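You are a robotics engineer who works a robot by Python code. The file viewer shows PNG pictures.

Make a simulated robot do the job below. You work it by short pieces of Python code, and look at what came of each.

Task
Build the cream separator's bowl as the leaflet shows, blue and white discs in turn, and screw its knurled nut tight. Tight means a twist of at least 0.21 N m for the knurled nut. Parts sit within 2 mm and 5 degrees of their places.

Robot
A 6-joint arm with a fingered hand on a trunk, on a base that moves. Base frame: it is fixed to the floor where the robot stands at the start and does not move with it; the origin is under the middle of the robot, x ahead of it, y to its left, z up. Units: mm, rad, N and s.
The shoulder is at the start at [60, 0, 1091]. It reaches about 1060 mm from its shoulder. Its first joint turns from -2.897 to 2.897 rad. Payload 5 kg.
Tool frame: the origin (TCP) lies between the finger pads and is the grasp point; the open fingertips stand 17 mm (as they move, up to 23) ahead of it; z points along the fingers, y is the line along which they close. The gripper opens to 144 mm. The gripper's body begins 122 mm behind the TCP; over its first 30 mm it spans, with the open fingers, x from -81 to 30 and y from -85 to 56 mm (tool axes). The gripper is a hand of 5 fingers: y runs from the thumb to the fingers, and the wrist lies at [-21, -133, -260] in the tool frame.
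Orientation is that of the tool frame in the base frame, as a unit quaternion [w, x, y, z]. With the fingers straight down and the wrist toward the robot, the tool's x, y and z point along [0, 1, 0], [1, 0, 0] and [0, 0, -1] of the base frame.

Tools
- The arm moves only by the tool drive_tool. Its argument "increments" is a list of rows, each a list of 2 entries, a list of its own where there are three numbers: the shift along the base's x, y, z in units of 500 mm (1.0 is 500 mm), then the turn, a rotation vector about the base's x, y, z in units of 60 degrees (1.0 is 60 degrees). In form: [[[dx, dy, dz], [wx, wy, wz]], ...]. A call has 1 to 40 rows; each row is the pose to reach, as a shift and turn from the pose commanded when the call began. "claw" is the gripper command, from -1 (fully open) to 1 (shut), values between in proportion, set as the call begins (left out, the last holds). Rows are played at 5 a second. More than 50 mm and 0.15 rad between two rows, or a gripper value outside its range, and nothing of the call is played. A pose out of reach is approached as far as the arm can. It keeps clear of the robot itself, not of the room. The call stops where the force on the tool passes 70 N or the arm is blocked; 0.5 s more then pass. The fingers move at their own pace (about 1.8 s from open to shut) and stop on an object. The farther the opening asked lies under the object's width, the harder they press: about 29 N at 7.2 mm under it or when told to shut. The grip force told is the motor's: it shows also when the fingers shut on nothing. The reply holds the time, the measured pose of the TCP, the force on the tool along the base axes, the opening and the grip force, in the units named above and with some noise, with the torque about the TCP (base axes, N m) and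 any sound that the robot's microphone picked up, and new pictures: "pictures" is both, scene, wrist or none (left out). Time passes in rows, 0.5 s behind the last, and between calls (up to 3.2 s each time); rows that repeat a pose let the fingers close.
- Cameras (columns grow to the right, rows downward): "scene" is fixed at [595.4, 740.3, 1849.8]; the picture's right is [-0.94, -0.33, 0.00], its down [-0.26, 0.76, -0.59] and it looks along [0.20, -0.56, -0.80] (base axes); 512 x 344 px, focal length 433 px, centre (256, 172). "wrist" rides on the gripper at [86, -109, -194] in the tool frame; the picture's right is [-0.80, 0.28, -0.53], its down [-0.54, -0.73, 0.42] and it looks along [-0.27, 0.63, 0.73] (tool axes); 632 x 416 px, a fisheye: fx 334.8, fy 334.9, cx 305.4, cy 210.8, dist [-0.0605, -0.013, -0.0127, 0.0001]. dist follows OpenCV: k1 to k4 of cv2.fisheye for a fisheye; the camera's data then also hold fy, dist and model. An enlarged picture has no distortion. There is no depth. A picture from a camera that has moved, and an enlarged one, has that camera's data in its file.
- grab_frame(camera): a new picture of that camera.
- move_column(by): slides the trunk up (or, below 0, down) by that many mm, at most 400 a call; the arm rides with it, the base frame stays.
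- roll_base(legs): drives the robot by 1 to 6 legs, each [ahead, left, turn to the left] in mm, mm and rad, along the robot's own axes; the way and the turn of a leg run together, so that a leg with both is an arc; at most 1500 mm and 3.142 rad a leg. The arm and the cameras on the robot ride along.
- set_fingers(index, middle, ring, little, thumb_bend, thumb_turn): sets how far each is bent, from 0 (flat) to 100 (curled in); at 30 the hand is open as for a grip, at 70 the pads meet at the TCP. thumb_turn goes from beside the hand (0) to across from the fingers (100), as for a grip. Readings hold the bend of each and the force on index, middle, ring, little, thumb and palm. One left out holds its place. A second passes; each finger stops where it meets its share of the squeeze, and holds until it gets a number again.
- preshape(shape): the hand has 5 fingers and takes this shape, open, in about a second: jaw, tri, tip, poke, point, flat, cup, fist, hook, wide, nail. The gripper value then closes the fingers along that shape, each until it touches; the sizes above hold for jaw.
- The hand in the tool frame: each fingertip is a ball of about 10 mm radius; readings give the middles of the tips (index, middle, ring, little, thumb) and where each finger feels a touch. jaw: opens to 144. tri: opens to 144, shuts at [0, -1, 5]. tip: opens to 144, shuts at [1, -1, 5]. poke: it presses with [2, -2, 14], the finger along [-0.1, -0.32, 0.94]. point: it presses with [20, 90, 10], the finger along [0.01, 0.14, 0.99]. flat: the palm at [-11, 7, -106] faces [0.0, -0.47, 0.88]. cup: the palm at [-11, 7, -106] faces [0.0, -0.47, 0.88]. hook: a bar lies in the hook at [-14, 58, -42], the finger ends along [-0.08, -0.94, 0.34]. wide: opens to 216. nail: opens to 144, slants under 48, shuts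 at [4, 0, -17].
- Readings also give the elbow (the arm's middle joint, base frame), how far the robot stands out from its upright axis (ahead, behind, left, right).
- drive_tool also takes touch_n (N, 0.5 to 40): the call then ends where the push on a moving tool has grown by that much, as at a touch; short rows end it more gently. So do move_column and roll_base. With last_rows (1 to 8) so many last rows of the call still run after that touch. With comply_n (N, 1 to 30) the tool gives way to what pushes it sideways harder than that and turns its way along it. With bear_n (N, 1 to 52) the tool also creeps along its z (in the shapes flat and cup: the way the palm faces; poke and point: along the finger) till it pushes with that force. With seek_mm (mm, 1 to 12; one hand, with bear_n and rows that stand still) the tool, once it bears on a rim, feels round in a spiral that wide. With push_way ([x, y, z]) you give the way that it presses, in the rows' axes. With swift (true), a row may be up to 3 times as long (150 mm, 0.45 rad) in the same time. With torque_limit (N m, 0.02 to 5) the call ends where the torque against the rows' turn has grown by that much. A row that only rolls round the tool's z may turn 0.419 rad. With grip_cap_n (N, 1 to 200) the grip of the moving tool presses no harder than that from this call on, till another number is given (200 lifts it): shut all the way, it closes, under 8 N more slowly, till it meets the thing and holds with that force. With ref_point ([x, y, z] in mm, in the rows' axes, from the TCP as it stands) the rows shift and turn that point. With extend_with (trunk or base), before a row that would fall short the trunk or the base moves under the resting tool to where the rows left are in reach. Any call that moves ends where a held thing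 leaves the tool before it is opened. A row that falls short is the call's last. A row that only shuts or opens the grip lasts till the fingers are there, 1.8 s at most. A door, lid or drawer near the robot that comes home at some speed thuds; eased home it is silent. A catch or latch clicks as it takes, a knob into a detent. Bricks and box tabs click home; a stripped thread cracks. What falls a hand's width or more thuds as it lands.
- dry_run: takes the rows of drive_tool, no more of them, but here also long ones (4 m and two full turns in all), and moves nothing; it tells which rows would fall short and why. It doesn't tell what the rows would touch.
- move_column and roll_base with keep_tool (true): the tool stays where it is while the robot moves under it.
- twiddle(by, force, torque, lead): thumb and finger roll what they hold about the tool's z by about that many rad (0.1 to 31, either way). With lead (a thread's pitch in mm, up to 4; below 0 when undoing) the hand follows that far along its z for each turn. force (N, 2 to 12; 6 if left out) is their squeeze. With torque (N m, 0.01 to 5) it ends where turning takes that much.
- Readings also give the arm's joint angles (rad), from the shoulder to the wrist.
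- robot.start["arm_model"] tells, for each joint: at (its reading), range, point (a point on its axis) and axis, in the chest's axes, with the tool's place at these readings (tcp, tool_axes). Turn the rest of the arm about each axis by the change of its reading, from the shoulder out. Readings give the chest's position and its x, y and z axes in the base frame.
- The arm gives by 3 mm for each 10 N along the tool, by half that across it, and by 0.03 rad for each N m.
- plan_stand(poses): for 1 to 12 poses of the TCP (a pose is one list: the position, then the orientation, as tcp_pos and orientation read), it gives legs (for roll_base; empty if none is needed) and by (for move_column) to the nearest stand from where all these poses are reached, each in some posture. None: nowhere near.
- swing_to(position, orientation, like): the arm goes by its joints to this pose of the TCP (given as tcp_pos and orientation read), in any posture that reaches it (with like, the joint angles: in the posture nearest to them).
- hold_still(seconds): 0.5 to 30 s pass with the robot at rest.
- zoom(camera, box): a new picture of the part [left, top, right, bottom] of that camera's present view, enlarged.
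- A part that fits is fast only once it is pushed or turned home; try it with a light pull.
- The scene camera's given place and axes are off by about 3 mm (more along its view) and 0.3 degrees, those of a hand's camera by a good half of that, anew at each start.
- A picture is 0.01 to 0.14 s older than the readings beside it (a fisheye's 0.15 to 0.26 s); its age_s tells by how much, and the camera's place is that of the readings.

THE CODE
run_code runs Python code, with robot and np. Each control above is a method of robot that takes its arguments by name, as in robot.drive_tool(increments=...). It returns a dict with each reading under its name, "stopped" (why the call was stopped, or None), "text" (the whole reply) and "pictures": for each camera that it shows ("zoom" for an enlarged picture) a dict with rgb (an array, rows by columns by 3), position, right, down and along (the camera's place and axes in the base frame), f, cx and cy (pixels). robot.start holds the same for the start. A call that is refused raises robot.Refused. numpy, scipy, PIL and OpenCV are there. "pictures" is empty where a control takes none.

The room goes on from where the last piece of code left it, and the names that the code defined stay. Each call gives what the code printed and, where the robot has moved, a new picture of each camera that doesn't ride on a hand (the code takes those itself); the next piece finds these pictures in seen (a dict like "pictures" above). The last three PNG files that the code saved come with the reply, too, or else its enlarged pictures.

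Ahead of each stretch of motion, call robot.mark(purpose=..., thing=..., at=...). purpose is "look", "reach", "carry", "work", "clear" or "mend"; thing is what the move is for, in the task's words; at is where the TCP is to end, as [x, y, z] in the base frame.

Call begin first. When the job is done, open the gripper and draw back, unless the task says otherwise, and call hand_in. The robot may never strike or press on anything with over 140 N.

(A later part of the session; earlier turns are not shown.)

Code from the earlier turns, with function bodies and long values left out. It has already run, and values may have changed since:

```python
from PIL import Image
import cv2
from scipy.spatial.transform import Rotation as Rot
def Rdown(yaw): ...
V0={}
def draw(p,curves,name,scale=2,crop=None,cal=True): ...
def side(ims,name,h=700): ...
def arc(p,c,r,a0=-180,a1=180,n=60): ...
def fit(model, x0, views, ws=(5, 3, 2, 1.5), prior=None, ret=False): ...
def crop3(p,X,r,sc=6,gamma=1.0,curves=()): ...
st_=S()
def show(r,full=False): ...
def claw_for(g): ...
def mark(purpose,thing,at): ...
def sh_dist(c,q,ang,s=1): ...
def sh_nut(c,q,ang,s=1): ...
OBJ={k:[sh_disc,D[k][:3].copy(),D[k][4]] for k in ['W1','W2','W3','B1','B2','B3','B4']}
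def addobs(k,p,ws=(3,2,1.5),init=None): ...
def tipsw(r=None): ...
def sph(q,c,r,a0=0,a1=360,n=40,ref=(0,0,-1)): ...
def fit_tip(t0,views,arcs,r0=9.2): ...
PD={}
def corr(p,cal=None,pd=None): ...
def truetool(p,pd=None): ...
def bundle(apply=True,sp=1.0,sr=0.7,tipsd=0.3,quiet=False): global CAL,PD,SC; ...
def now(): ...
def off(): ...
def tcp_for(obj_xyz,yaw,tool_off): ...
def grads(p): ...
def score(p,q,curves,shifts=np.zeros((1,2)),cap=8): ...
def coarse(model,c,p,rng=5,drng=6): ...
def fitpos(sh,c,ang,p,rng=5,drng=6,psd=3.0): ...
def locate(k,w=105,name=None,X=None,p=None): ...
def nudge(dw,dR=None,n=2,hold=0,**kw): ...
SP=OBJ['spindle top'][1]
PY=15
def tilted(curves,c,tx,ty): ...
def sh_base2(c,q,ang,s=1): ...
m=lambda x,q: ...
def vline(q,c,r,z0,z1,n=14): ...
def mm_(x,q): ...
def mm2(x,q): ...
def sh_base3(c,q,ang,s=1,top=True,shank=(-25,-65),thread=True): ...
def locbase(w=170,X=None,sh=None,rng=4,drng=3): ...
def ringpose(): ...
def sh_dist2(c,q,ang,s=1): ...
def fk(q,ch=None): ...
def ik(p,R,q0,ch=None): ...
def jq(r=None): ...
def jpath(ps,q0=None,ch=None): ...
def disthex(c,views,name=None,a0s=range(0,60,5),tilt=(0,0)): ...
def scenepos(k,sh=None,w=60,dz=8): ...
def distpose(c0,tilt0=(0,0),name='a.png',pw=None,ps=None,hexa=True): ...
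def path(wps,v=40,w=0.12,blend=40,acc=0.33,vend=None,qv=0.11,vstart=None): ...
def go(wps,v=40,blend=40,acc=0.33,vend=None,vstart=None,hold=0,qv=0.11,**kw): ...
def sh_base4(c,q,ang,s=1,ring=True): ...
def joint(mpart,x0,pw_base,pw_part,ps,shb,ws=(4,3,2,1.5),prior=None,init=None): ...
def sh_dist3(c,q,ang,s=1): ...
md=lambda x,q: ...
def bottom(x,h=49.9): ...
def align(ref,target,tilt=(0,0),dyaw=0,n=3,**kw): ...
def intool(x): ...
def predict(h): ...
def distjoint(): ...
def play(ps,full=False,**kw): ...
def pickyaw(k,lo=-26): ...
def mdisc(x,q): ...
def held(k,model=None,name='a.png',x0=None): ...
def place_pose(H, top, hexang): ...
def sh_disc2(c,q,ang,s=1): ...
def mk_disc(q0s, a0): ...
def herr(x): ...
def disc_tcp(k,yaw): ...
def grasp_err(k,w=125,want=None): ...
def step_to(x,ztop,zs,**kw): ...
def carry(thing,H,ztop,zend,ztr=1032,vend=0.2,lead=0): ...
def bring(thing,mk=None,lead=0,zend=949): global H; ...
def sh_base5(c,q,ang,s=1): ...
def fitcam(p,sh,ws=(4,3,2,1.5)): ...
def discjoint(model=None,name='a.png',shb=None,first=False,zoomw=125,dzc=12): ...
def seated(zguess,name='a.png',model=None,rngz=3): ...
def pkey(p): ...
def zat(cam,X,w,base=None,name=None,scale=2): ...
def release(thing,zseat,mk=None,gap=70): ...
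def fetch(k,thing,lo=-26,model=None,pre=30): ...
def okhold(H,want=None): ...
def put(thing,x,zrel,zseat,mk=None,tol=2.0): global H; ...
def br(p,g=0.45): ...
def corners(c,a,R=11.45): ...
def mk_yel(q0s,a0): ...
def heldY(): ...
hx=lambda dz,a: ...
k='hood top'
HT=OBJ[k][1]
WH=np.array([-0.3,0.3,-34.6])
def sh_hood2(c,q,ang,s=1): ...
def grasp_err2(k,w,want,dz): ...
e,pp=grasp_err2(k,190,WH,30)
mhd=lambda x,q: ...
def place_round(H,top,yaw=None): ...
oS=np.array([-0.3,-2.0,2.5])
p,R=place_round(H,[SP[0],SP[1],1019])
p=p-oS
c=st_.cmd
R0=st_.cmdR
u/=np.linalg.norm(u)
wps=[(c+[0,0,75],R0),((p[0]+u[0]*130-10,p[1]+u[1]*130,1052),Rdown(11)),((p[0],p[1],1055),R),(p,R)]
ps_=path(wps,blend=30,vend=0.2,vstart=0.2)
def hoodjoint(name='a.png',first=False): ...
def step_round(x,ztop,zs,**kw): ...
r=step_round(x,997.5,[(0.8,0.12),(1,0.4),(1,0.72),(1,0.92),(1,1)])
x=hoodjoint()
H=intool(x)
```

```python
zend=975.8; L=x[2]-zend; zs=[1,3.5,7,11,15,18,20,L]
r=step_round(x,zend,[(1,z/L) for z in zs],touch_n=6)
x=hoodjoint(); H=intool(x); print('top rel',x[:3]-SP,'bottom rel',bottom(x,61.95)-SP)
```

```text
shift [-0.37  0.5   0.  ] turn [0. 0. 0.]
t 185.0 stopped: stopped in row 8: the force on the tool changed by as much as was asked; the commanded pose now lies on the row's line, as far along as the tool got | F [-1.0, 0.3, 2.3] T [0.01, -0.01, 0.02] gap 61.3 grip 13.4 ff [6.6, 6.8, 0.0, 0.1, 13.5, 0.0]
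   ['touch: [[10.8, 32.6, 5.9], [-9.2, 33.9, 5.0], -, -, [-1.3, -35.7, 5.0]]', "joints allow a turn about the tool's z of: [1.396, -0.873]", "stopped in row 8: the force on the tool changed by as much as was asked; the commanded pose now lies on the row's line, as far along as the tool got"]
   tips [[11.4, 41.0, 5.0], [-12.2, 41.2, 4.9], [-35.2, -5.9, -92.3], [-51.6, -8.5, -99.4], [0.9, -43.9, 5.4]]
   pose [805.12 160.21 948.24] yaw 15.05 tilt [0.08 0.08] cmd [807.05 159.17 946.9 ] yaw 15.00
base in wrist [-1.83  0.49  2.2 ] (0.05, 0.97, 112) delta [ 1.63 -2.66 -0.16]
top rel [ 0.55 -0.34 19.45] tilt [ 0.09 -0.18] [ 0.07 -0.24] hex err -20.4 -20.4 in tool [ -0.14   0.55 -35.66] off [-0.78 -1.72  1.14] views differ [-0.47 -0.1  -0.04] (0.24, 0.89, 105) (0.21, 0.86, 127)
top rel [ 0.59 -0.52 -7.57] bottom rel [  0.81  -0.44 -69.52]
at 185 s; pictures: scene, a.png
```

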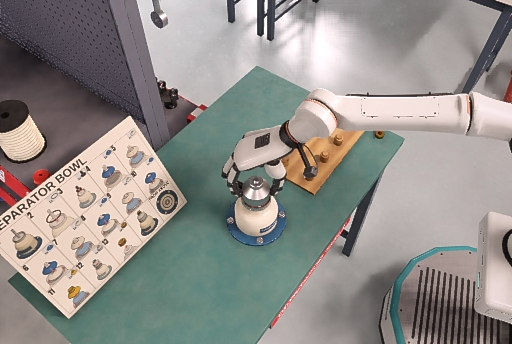

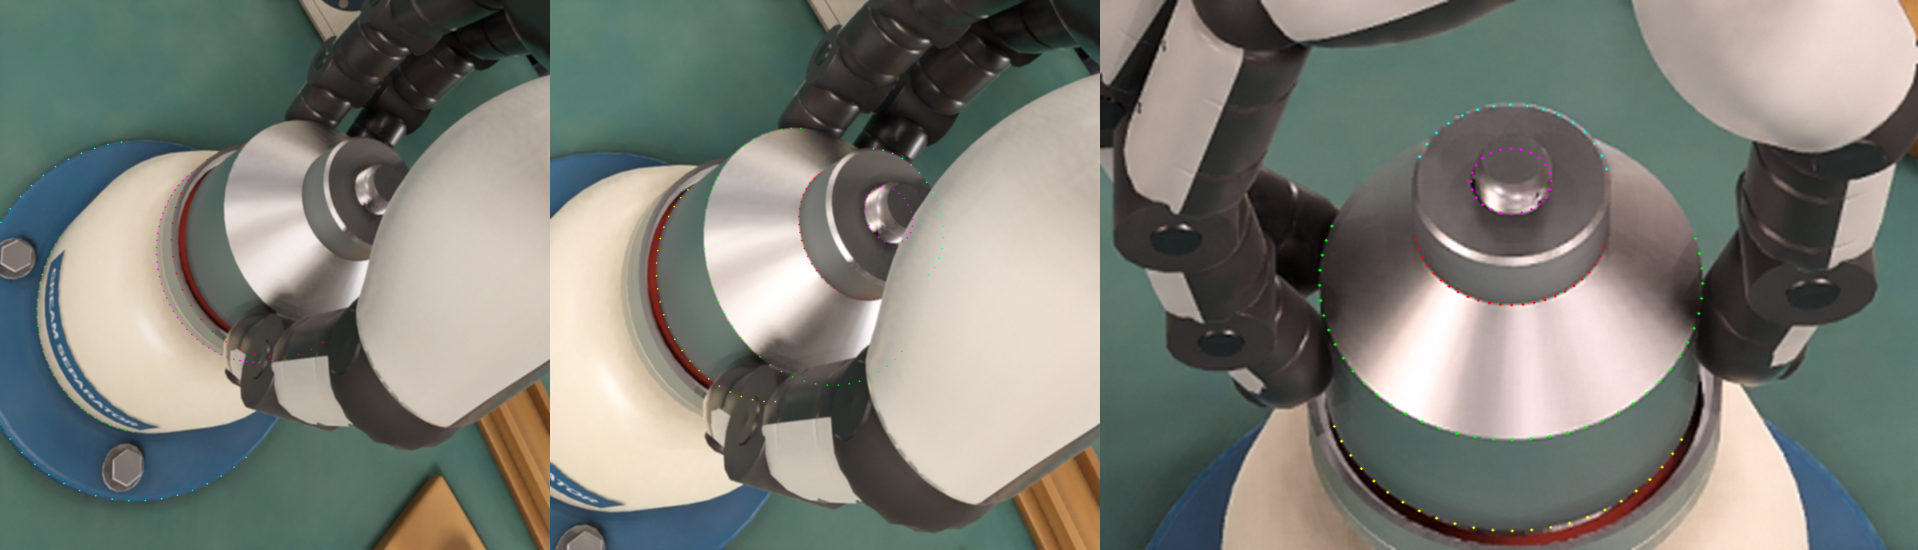

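```python
c=st_.cmd+[-0.9,0.55,0]
r=play([(c+[0,0,z],st_.cmdR) for z in (1.8,1.2,-0.8,-3,-5,-6.5,-7.5)],touch_n=7)
x=hoodjoint(); H=intool(x); print('top rel',x[:3]-SP,'bottom rel',bottom(x,61.95)-SP)
```

```text
t 186.6 stopped: None | F [1.2, 0.0, 1.3] T [0.02, 0.01, 0.01] gap 61.3 grip 13.8 ff [6.9, 8.0, 0.0, 0.0, 13.7, 0.0]
   ['touch: [[11.6, 34.1, 6.1], [-9.3, 34.6, 5.0], -, -, [-1.6, -35.0, 4.0]]', "joints allow a turn about the tool's z of: [1.396, -0.873]"]
   tips [[12.7, 41.1, 6.2], [-12.2, 41.2, 4.9], [-35.2, -5.9, -92.3], [-51.6, -8.5, -99.4], [-0.9, -43.7, 3.9]]
   pose [804.89 161.34 940.91] yaw 15.03 tilt [ 0.07 -0.04] cmd [806.15 159.72 939.4 ] yaw 15.00
base in wrist [ 0.55 -0.13 -1.05] (0.21, 0.96, 111) delta [ 0.61 -2.63  0.84]
top rel [-0.12  0.53 13.05] tilt [ 0.03 -0.54] [0.87 0.02] hex err -20.4 -20.4 in tool [ -0.71   0.89 -35.66] off [-0.94 -0.94  2.24] views differ [-0.29  0.07 -0.12] (0.26, 0.78, 105) (0.26, 0.84, 125)
top rel [ -0.08   0.34 -13.97] bottom rel [  0.2    0.83 -75.92]
at 187 s; pictures: scene, a.png
```

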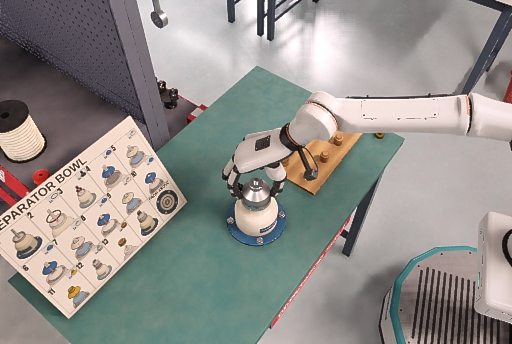

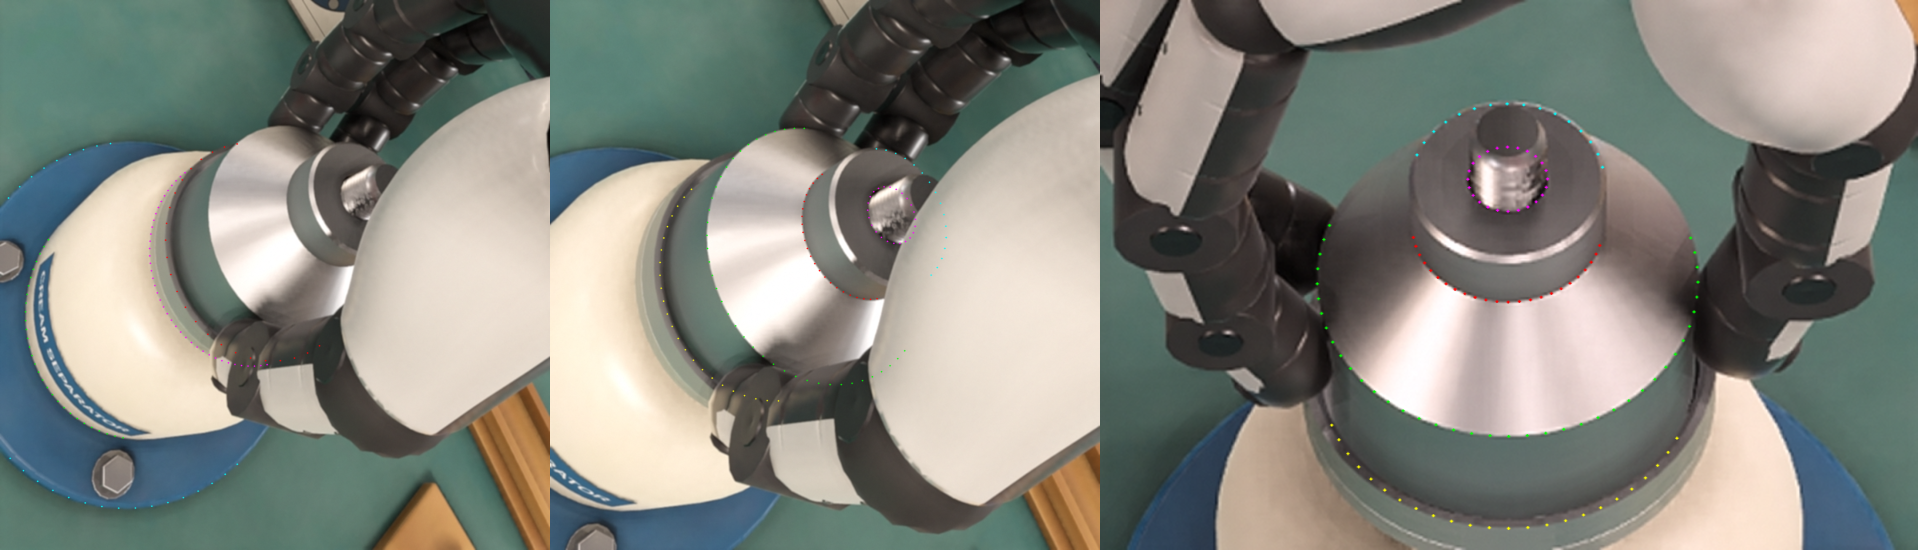

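```python
mark('clear','steel hood',now()[0])
r=nudge([0,0,0],n=1,claw=claw_for(84))
def sh_hood3(c,q,ang=0,s=1): return [arc(q,c-[0,0,31.03],35.47,-110,110,40),arc(q,c-[0,0,13.83],17.62,-80,80,24),arc(q,c-[0,0,0.64],17.62,100,260,16),arc(q,c,7.26,-80,80,12)]
shb=lambda c,q,a,s=1:sh_base4(c,q,a,ring=False)+[arc(q,c+[0,0,807.2-991.28],83.63,-100,100,40)]
pw=locbase(220,SP-[0,0,60],sh=shb,rng=3,drng=1.5); pw2=zat('wrist',SP-[0,0,40],170,st_.W); ps=zat('scene',SP-[0,0,40],60)
m3=lambda x,q:tilted(sh_hood3(x[:3],q),x[:3],x[3],x[4])
xh2=joint(m3,[SP[0],SP[1],977.2,0,0],pw,pw2,ps,shb); print(xh2[:3]-SP)
side([draw(pw2,[C for C,T in m3(xh2,corr(pw2))],None),draw(ps,[C for C,T in m3(xh2,corr(ps))],None)],'a.png',750)
zat('scene',SP-[0,0,8],25,name='b');
sv2=V0['spindle top'][1]; Image.fromarray(crop3(sv2,SP-[0,0,8],13,sc=8)).save('c.png')
```

```text
t 188.2 stopped: None | F [0.3, -0.2, -1.1] T [-0.02, 0.05, -0.05] gap 84.7 grip 0.0 ff [0.0, 0.0, 0.1, 0.0, 0.0, 0.0]
   ['mean force: [0.55, 0.13, 0.75]', "joints allow a turn about the tool's z of: [1.396, -0.873]"]
   tips [[11.9, 51.7, 5.9], [-12.0, 51.6, 5.4], [-34.8, -10.2, -78.9], [-51.4, -11.9, -88.5], [0.0, -52.5, 3.4]]
   pose [803.6  162.82 938.53] yaw 15.13 tilt [-0.    0.08] cmd [806.15 159.72 939.4 ] yaw 15.00
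base in wrist [-0.55  1.18 -0.09] (0.21, 0.95, 110) delta [ 0.87 -3.74  0.82]
joint [805.73 158.36 977.97  -0.31  -0.39] cam [ 0.01 -0.03 -0.22] sd [0.05 0.07 0.1  0.12 0.12] med 0.25 in 0.84
[ -0.57   0.42 -13.31]
at 188 s; pictures: scene, a.png, b.png, c.png
```

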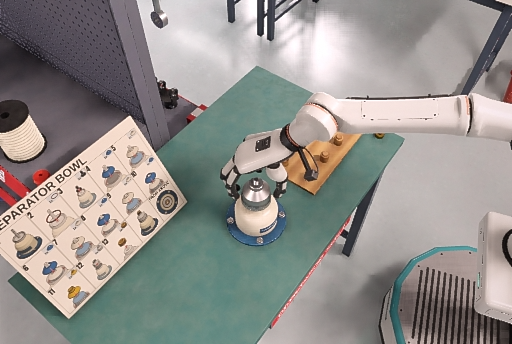

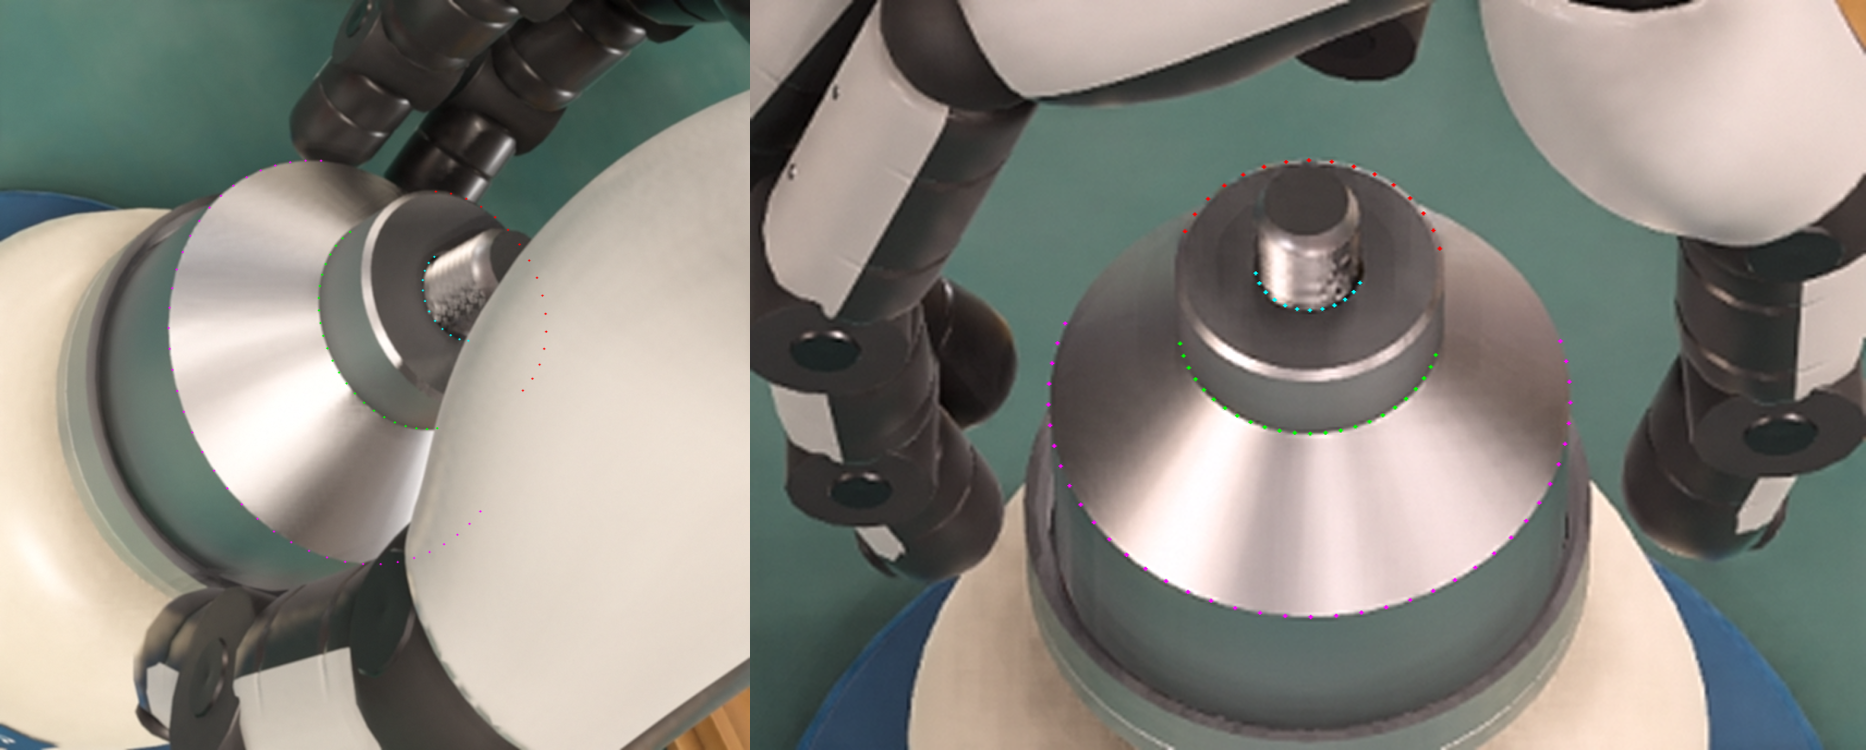

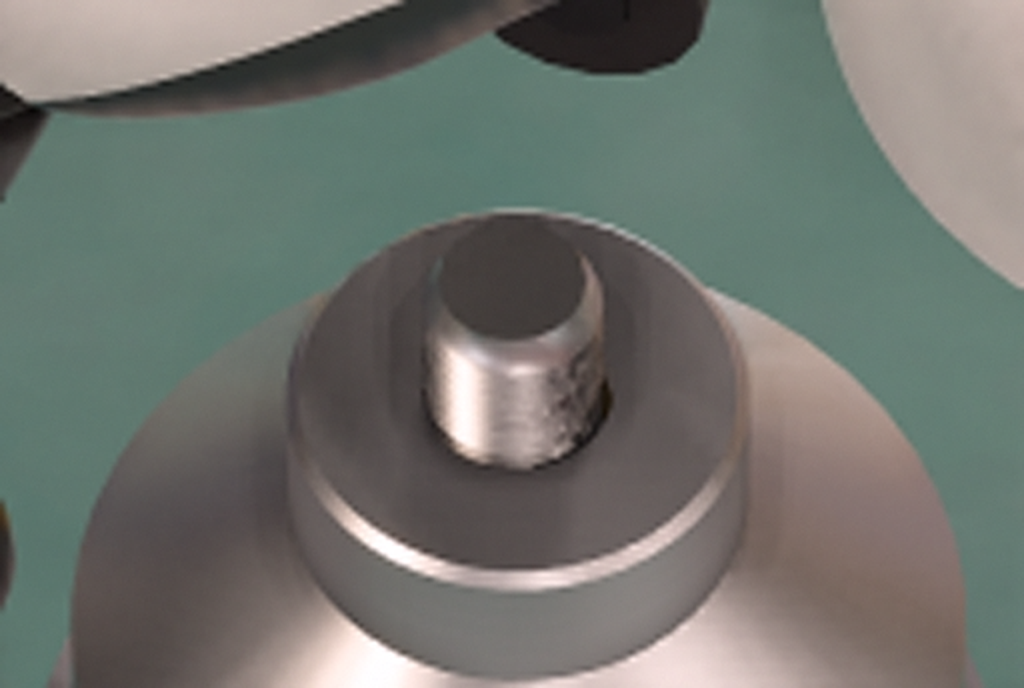

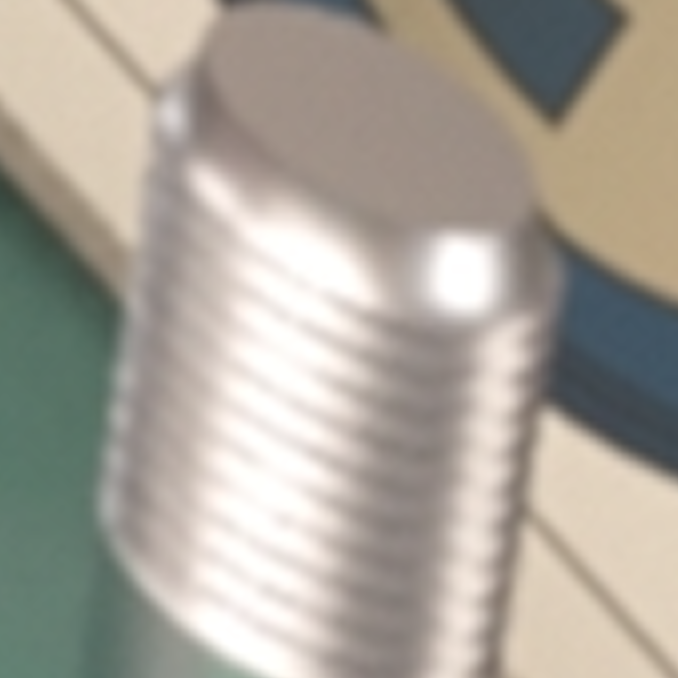

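```python
print(st_.last['text'])
p=zat('scene',OBJ['nut'][1],160,name='a.png')
p2=zat('scene',SP-[0,0,20],60,name='b.png')
```

```text
time: 188.2
tcp_pos: [803.1, 161.7, 938.9]
orientation: [0.001, 0.608, 0.794, 0.0]
contact_force: [0.3, -0.2, -1.1]
mean force: [0.55, 0.13, 0.75]
torque: [-0.02, 0.05, -0.05]
finger_gap: 84.7
grip_force: 0.0
shape: tri
bend: [47.0, 47.0, 95.0, 96.0, 46.0, 100.0]
finger forces: [0.0, 0.0, 0.1, 0.0, 0.0, 0.0]
fingertips: [[11.9, 51.7, 5.9], [-12.0, 51.6, 5.4], [-34.8, -10.2, -78.9], [-51.4, -11.9, -88.5], [0.0, -52.5, 3.4]]
joint angles: [-0.169, 0.548, 0.0, 1.21, -0.143, 0.864, -0.363]
elbow: [271.8, 35.5, 1236.0]
joints allow a turn about the tool's z of: [1.396, -0.873]
trunk travel left (down, up): [-366.0, 224.0]
robot x, y, heading: [0.0, -3.2, -0.002]
stands out: [905.0, 319.0, 319.0, 319.0]
chest position: [1.7, 1.9, 956.5]
chest axes: [[1.0, 0.0, -0.0016], [0.0, 1.0, -0.0008], [0.0016, 0.0008, 1.0]]
at 188 s; pictures: a.png.png, b.png.png
```

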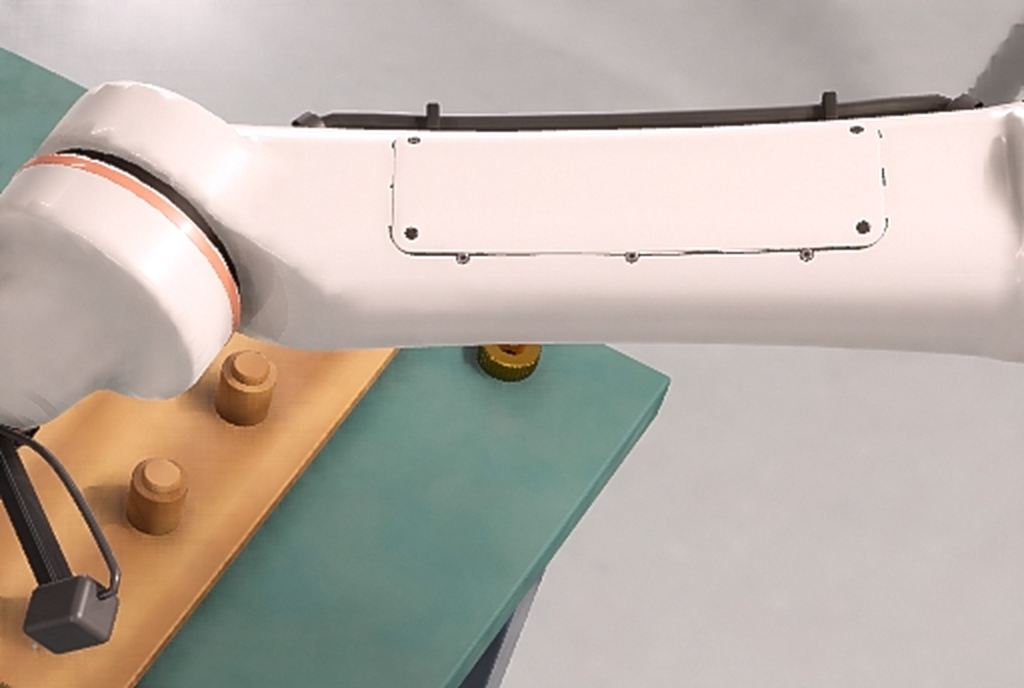

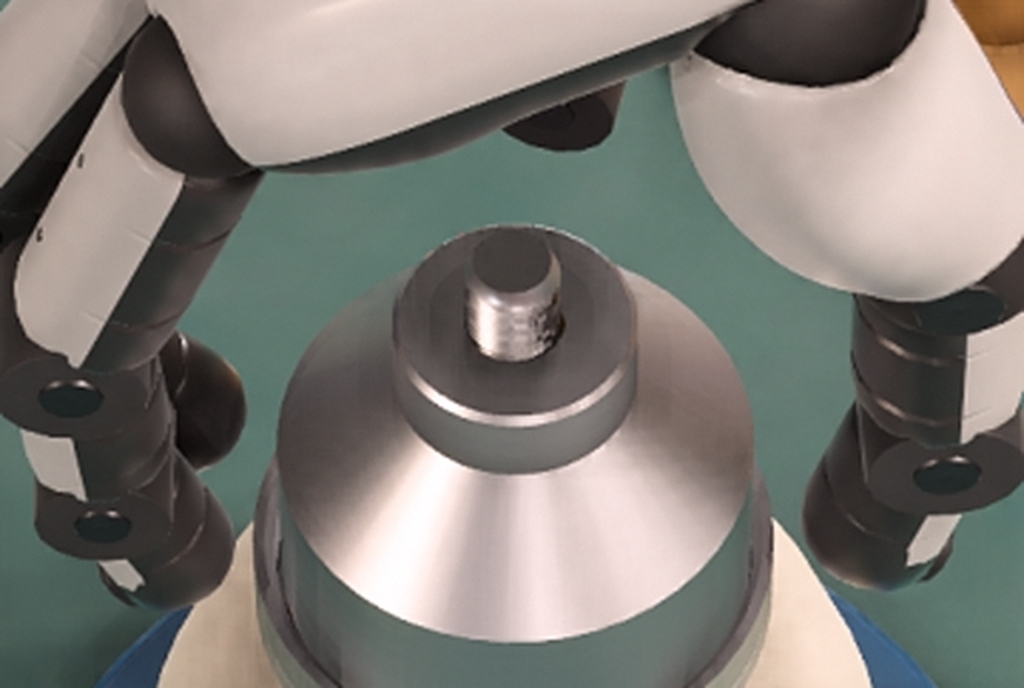

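```python
tgt=np.array([st_.cmd[0],st_.cmd[1],1030.])
mark('clear','steel hood',tgt)
r=go([(tgt,st_.cmdR)],v=35,pictures='none')
N0=OBJ['nut'][1].copy()
mark('reach','knurled nut',[N0[0],N0[1],817])
r=robot.preshape(shape='tip'); show(r,True)
print(robot.start['arm_model'])
for yw in (0,10,15,25):
    q,e=ik(np.array([N0[0],N0[1],817.]),Rdown(yw),np.array([0.7,0.17,2.07,0.69,0.63,-1.53]),np.array(r['chest position'])); print(yw,q,e)
Image.fromarray(cv2.resize(st_.W['rgb'],None,fx=2,fy=2,interpolation=cv2.INTER_CUBIC)).save('a.png')
p=zat('scene',SP+[0,0,30],130,name='b')
```

```text
6 rows; q5 min 0.86
t 189.9 stopped: None | F [-0.7, 0.2, 0.1] T [-0.02, -0.01, -0.02] gap 84.8 grip 0.1 ff [0.0, 0.1, 0.1, 0.0, 0.0, 0.0]
   ["joints allow a turn about the tool's z of: [1.047, -0.698]"]
   tips [[11.9, 51.7, 5.9], [-12.0, 51.6, 5.4], [-34.8, -10.2, -78.9], [-51.4, -11.9, -88.5], [0.0, -52.5, 3.4]]
   pose [ 805.61  163.23 1027.87] yaw 15.12 tilt [0.01 0.19] cmd [ 806.15  159.72 1030.  ] yaw 15.00
time: 190.8
tcp_pos: [805.1, 161.6, 1029.2]
orientation: [0.001, 0.609, 0.793, 0.0]
contact_force: [-0.3, -1.0, 0.2]
torque: [0.06, 0.03, 0.0]
finger_gap: 135.9
grip_force: 0.0
shape: tip
bend: [30.0, 92.0, 95.0, 96.0, 34.0, 98.0]
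finger forces: [0.0, 0.0, 0.0, 0.0, 0.1, 0.1]
fingertips: [[-0.2, 81.6, 4.3], [-13.2, -5.0, -65.1], [-34.8, -10.2, -78.9], [-51.4, -11.9, -88.5], [0.6, -82.3, 2.8]]
joint angles: [-0.171, 0.56, 0.0, 0.97, -0.241, 1.133, -0.421]
elbow: [279.2, 38.2, 1234.3]
trunk travel left (down, up): [-366.0, 224.0]
robot x, y, heading: [0.0, -3.2, -0.002]
stands out: [898.0, 319.0, 319.0, 319.0]
chest position: [1.7, 1.9, 956.5]
chest axes: [[1.0, 0.0, -0.0016], [0.0, 1.0, -0.0008], [0.0016, 0.0008, 1.0]]
   pose [ 805.65  163.22 1028.16] yaw 15.10 tilt [0.02 0.15] cmd [ 806.15  159.72 1030.  ] yaw 15.00
{'at': [0.82851, -0.39165, 0.0, 2.1211, 0.22235, 1.19119, -1.3556], 'range': [[-2.86234, 2.86234], [-1.46608, 2.05949], [0.0, 0.0], [0.03491, 2.56563], [-2.86234, 2.86234], [-2.86234, 2.86234], [-3.00197, 3.00197]], 'point': [[59.9, 0.0, -171.4], [59.9, 0.0, 0.2], [32.5, 29.8, 98.3], [-6.9, 72.8, 342.1], [84.9, -27.3, 360.0], [271.1, -230.3, 316.0], [313.2, -230.3, 260.1]], 'axis': [[0.0001, 0.0, -1.0], [0.7369, 0.676, 0.0001], [0.0, 0.0, 0.0], [0.7369, 0.676, 0.0001], [0.6676, -0.7276, -0.158], [0.9766, 0.1848, 0.1097], [0.6018, -0.0001, -0.7986]], 'slides': [False, False, False, False, False, False, False], 'tcp': [404.5, -209.0, 55.8], 'tool_axes': [[0.0001, 1.0, -0.0001], [1.0, -0.0001, 0.0], [0.0, -0.0001, -1.0]]}
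0 [ 0.7   0.17  2.06  0.68  0.64 -1.52] 5.599656690100927e-07
10 [ 0.73  0.22  2.    0.65  0.79 -1.73] 5.336930746373458e-06
15 [ 0.75  0.25  1.96  0.62  0.87 -1.82] 7.534196435996078e-06
25 [ 0.76  0.3   1.89  0.55  1.02 -1.99] 1.1728446455068615e-05
at 191 s; pictures: scene, a.png, b.png
```

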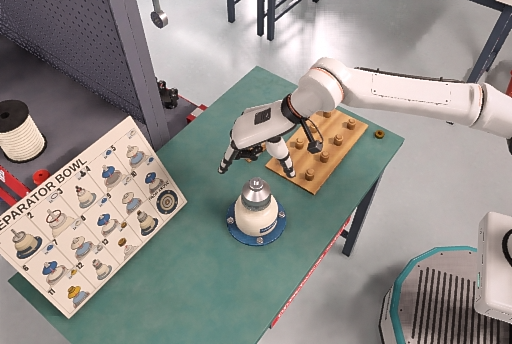

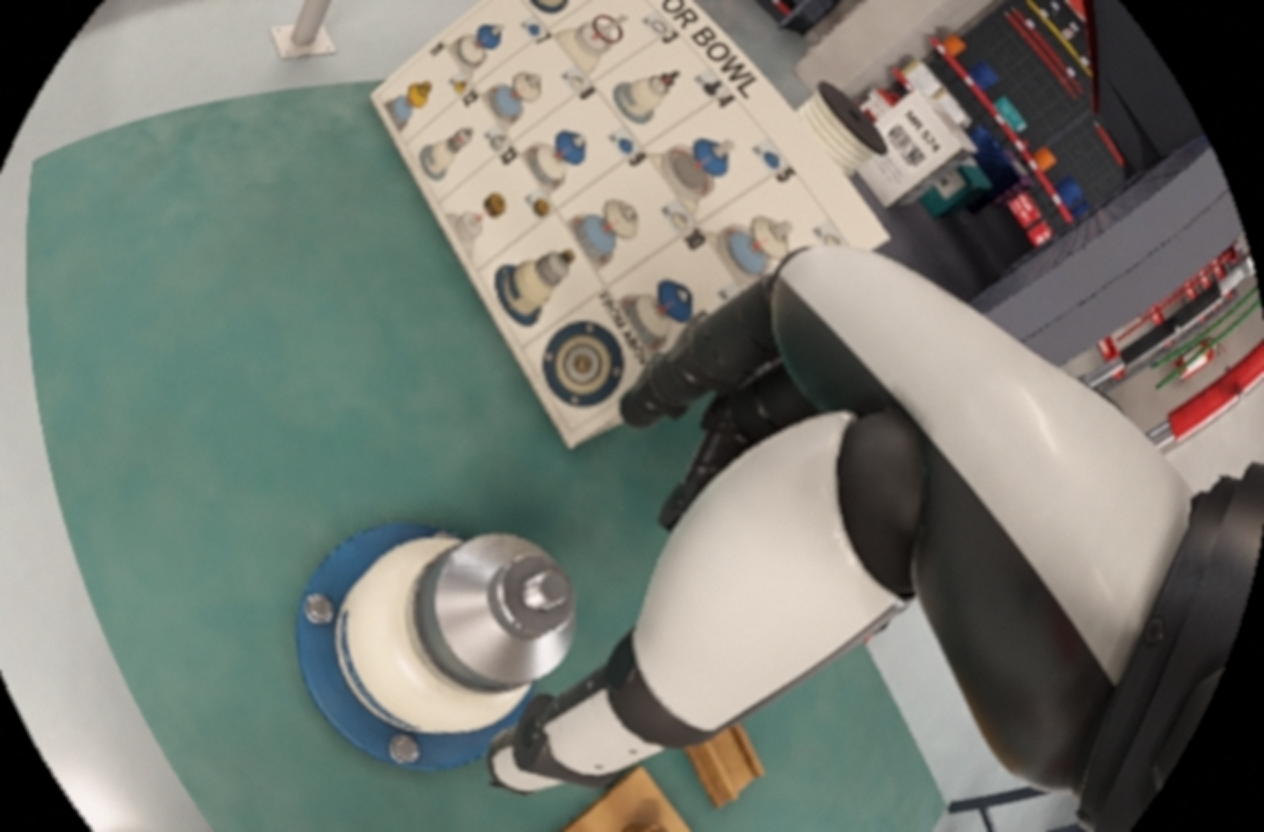

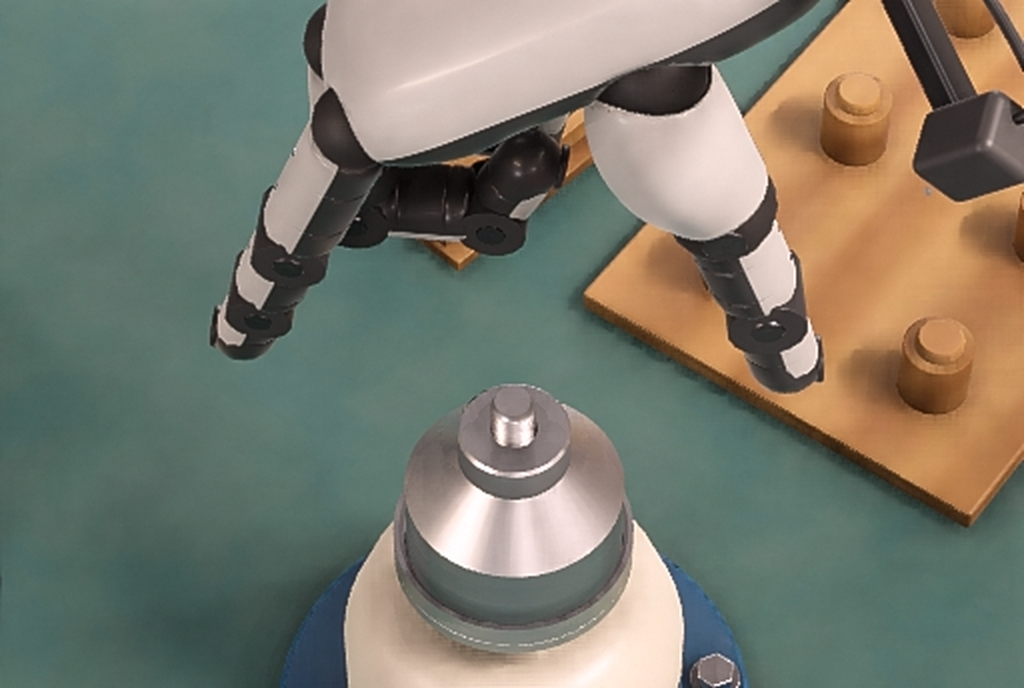

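```python
R15=Rdown(15)
pre=np.array([N0[0],N0[1]+1.5,840.])
r=go([(np.array([740,56,1022.]),R15),(pre+[0,0,55],R15),(pre,R15)],v=42,blend=45,vend=0.2,claw=claw_for(44),pictures='none')
now()
d,p=locate('nut',70,name='a.png')
tp,tR=now(); print('nut in tool',tR.inv().apply(N0+d-tp),'off',off())
ps=zat('scene',N0+[0,0,15],70,name='b')
```

```text
19 rows; q5 min 0.91
t 195.8 stopped: None | F [0.8, -0.2, -0.8] T [-0.02, 0.02, 0.0] gap 45.2 grip 0.0 ff [0.1, 0.0, 0.0, 0.0, 0.0, 0.0]
   ["joints allow a turn about the tool's z of: [0.524, -1.222]"]
   tips [[-0.5, 32.3, 6.1], [-13.7, -4.6, -66.1], [-34.8, -10.2, -78.9], [-52.2, -11.9, -88.3], [0.5, -33.0, 4.4]]
   pose [ 534.73 -261.86  837.51] yaw 15.07 tilt [0.04 0.02] cmd [ 535.36 -264.7   840.  ] yaw 15.00
locate nut [ 1.52  0.12 -1.73] (0.39, 0.96, 47)
nut in tool [-0.79  1.12 26.96] off [ 0.25 -0.93 -1.89]
at 196 s; pictures: scene, a.png, b.png
```

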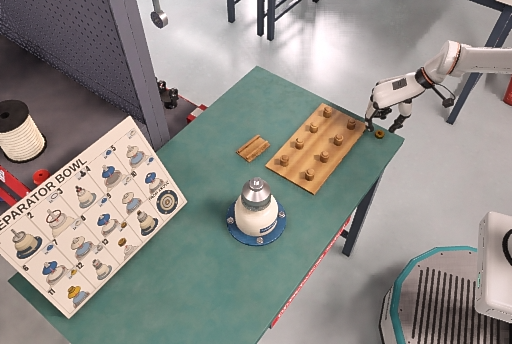

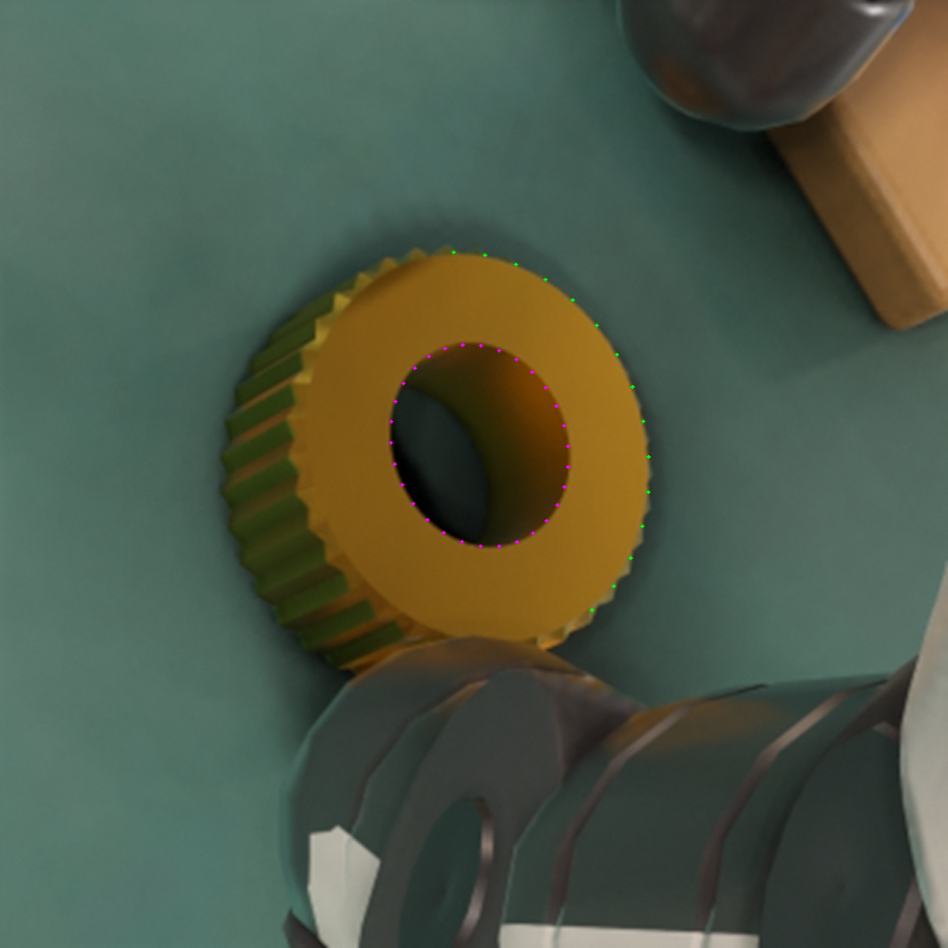

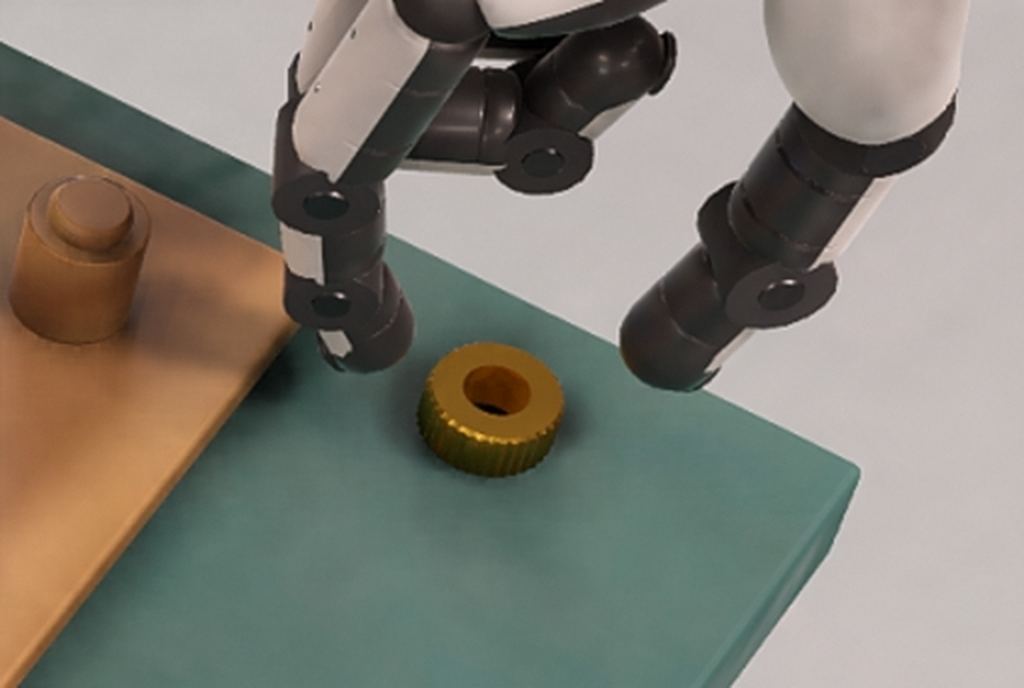

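```python
c0=N0+d
def mnut_full(x,q):
    c=x[:3]; h=x[3]; ro=x[4]
    return [arc(q,c,7.27,n=30),arc(q,c,14.14,100,260,15),arc(q,c-[0,0,h],7.27,135,225,10),arc(q,c-[0,0,h-0.7],ro,-80,20,14)]
for h0 in (12,13):
    x,s_=fit(mnut_full,np.r_[c0,h0,14.8],[p],ws=(8,6,4,3),prior=lambda x:(x[:3]-c0)/3); print(x,s_)
im1=draw(p,[C for C,T in mnut_full(x,corr(p))],None,1.5)
ps=zat('scene',N0,40)
xs,ss=fit(mnut_full,np.r_[N0,x[3:]],[ps],ws=(6,4,3),prior=lambda y:np.r_[(y[:3]-N0)/1.5,(y[3:]-x[3:])/1]); print(xs,ss)
im2=draw(ps,[C for C,T in mnut_full(xs,corr(ps))],None,2)
side([im1,im2],'a.png',750)
tp,tR=now(); print(tp,st_.delta,tR.inv().apply(x[:3]-tp))
```

```text
[ 535.85 -265.61  813.02   12.22   14.96] (0.24, 0.76, 71)
[ 536.64 -265.99  811.55   12.14   15.11] (0.4, 0.72, 71)
[ 535.26 -266.06  812.91   12.32   15.05] (0.24, 0.89, 73)
[ 535.61 -265.63  838.11] [ 0.88 -3.77  0.6 ] [-0.63  0.91 26.56]
at 196 s; pictures: a.png
```

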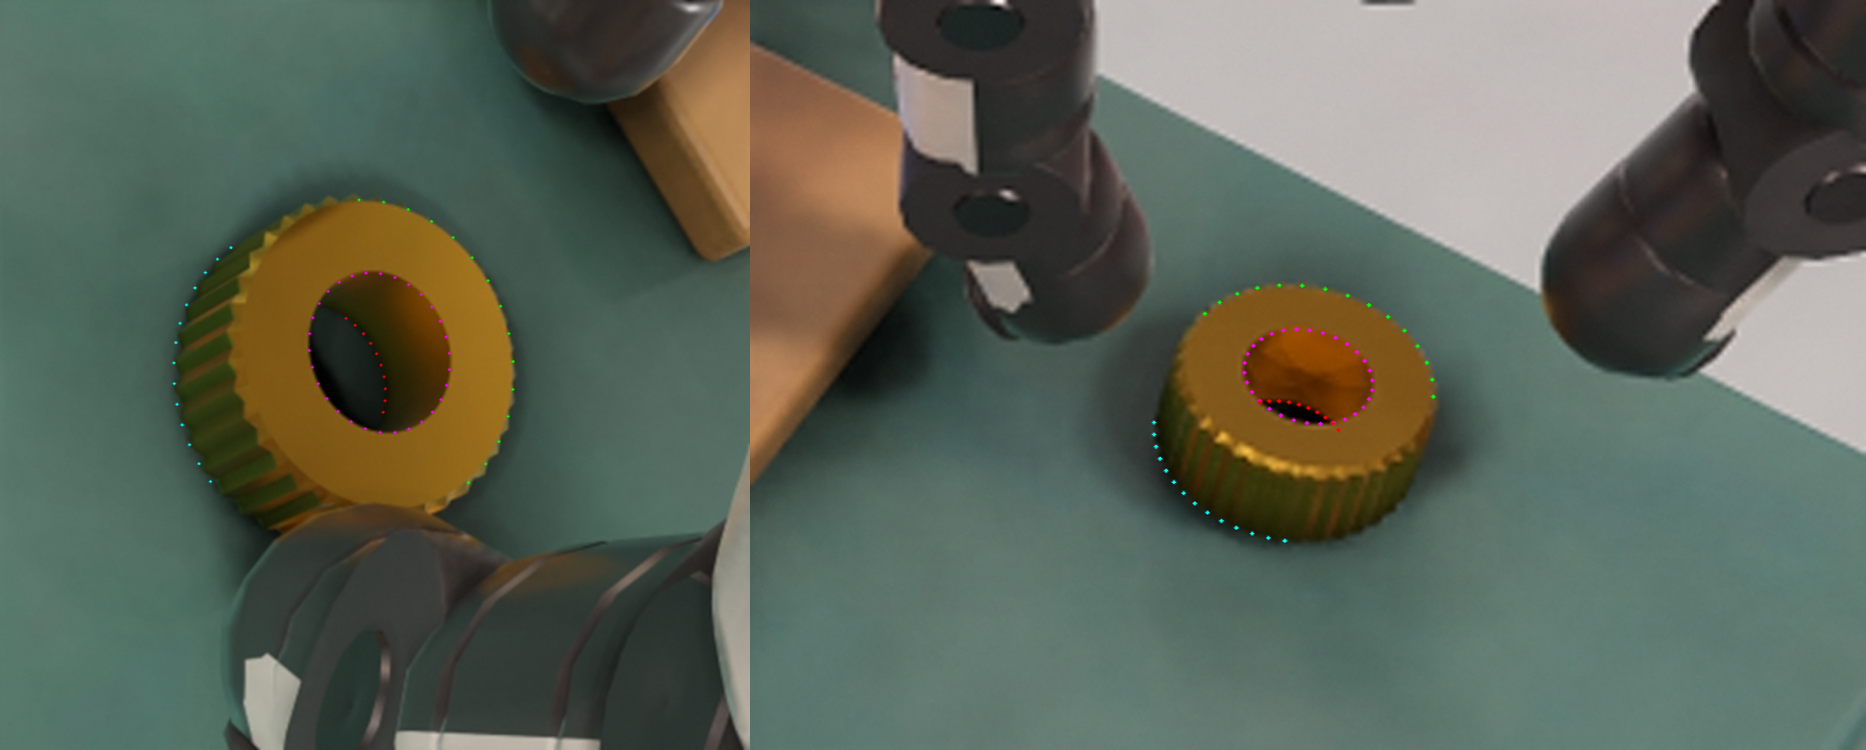

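```python
RN=R15*Rot.from_rotvec(np.radians([-1.9,0,0]))
lat=tR.apply([-0.2,0.8,0]); c00=st_.cmd.copy()
zs=[4,9,13.5,17,18.8,20,21,21.8,22.6,23.3,24]
ts=[0.3,0.65,0.9,1,1,1,1,1,1,1,1]
ps_=[(c00+lat*t-[0,0,z],R15*Rot.from_rotvec(np.radians([-1.9*t,0,0]))) for z,t in zip(zs,ts)]
r=play(ps_,touch_n=2.0,pictures='none')
print(r['text'])
tp,tR=now(); print('tp',tp,'off',off())
p=zat('wrist',N0,80,st_.W); ps=zat('scene',N0,45)
side([p['rgb'],ps['rgb']],'a.png',700)
```

```text
t 198.5 stopped: stopped in row 11: the force on the tool changed by as much as was asked; the commanded pose now lies on the row's line, as far along as the tool got | F [0.9, 0.7, 2.4] T [-0.03, 0.05, 0.0] gap 43.0 grip 0.0 ff [0.0, 0.0, 0.0, 0.0, 2.2, 0.1]
   ['touch: [-, -, -, -, [4.3, -37.7, 18.4]]', "joints allow a turn about the tool's z of: [0.524, -1.222]", "stopped in row 11: the force on the tool changed by as much as was asked; the commanded pose now lies on the row's line, as far along as the tool got"]
   tips [[-0.5, 32.3, 6.1], [-13.7, -4.6, -66.1], [-34.8, -10.2, -78.9], [-52.2, -11.9, -88.3], [-0.5, -33.3, 4.6]]
   pose [ 534.08 -263.32  817.96] yaw 15.15 tilt [ 0.27 -1.55] cmd [ 536.18 -264.69  820.45] yaw 15.00
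time: 198.5
tcp_pos: [534.4, -263.5, 818.9]
orientation: [0.011, 0.608, 0.794, 0.01]
contact_force: [0.9, 0.7, 2.4]
torque: [-0.03, 0.05, 0.0]
finger_gap: 43.0
grip_force: 0.0
shape: tip
bend: [58.0, 93.0, 95.0, 96.0, 59.0, 100.0]
finger forces: [0.0, 0.0, 0.0, 0.0, 2.2, 0.1]
fingertips: [[-0.5, 32.3, 6.1], [-13.7, -4.6, -66.1], [-34.8, -10.2, -78.9], [-52.2, -11.9, -88.3], [-0.5, -33.3, 4.6]]
touch: [-, -, -, -, [4.3, -37.7, 18.4]]
joint angles: [0.75, 0.227, 0.0, 1.99, 0.67, 0.864, -1.869]
elbow: [146.0, -81.3, 1290.5]
joints allow a turn about the tool's z of: [0.524, -1.222]
trunk travel left (down, up): [-365.0, 225.0]
robot x, y, heading: [0.0, -3.2, -0.002]
stands out: [599.0, 319.0, 319.0, 379.0]
chest position: [0.8, 0.8, 956.2]
chest axes: [[1.0, 0.0, -0.0006], [0.0, 1.0, 0.0004], [0.0006, -0.0004, 1.0]]
stopped in row 11: the force on the tool changed by as much as was asked; the commanded pose now lies on the row's line, as far along as the tool got
tp [ 534.95 -267.08  818.56] off [-1.23 -2.4  -1.89]
at 199 s; pictures: scene, a.png
```

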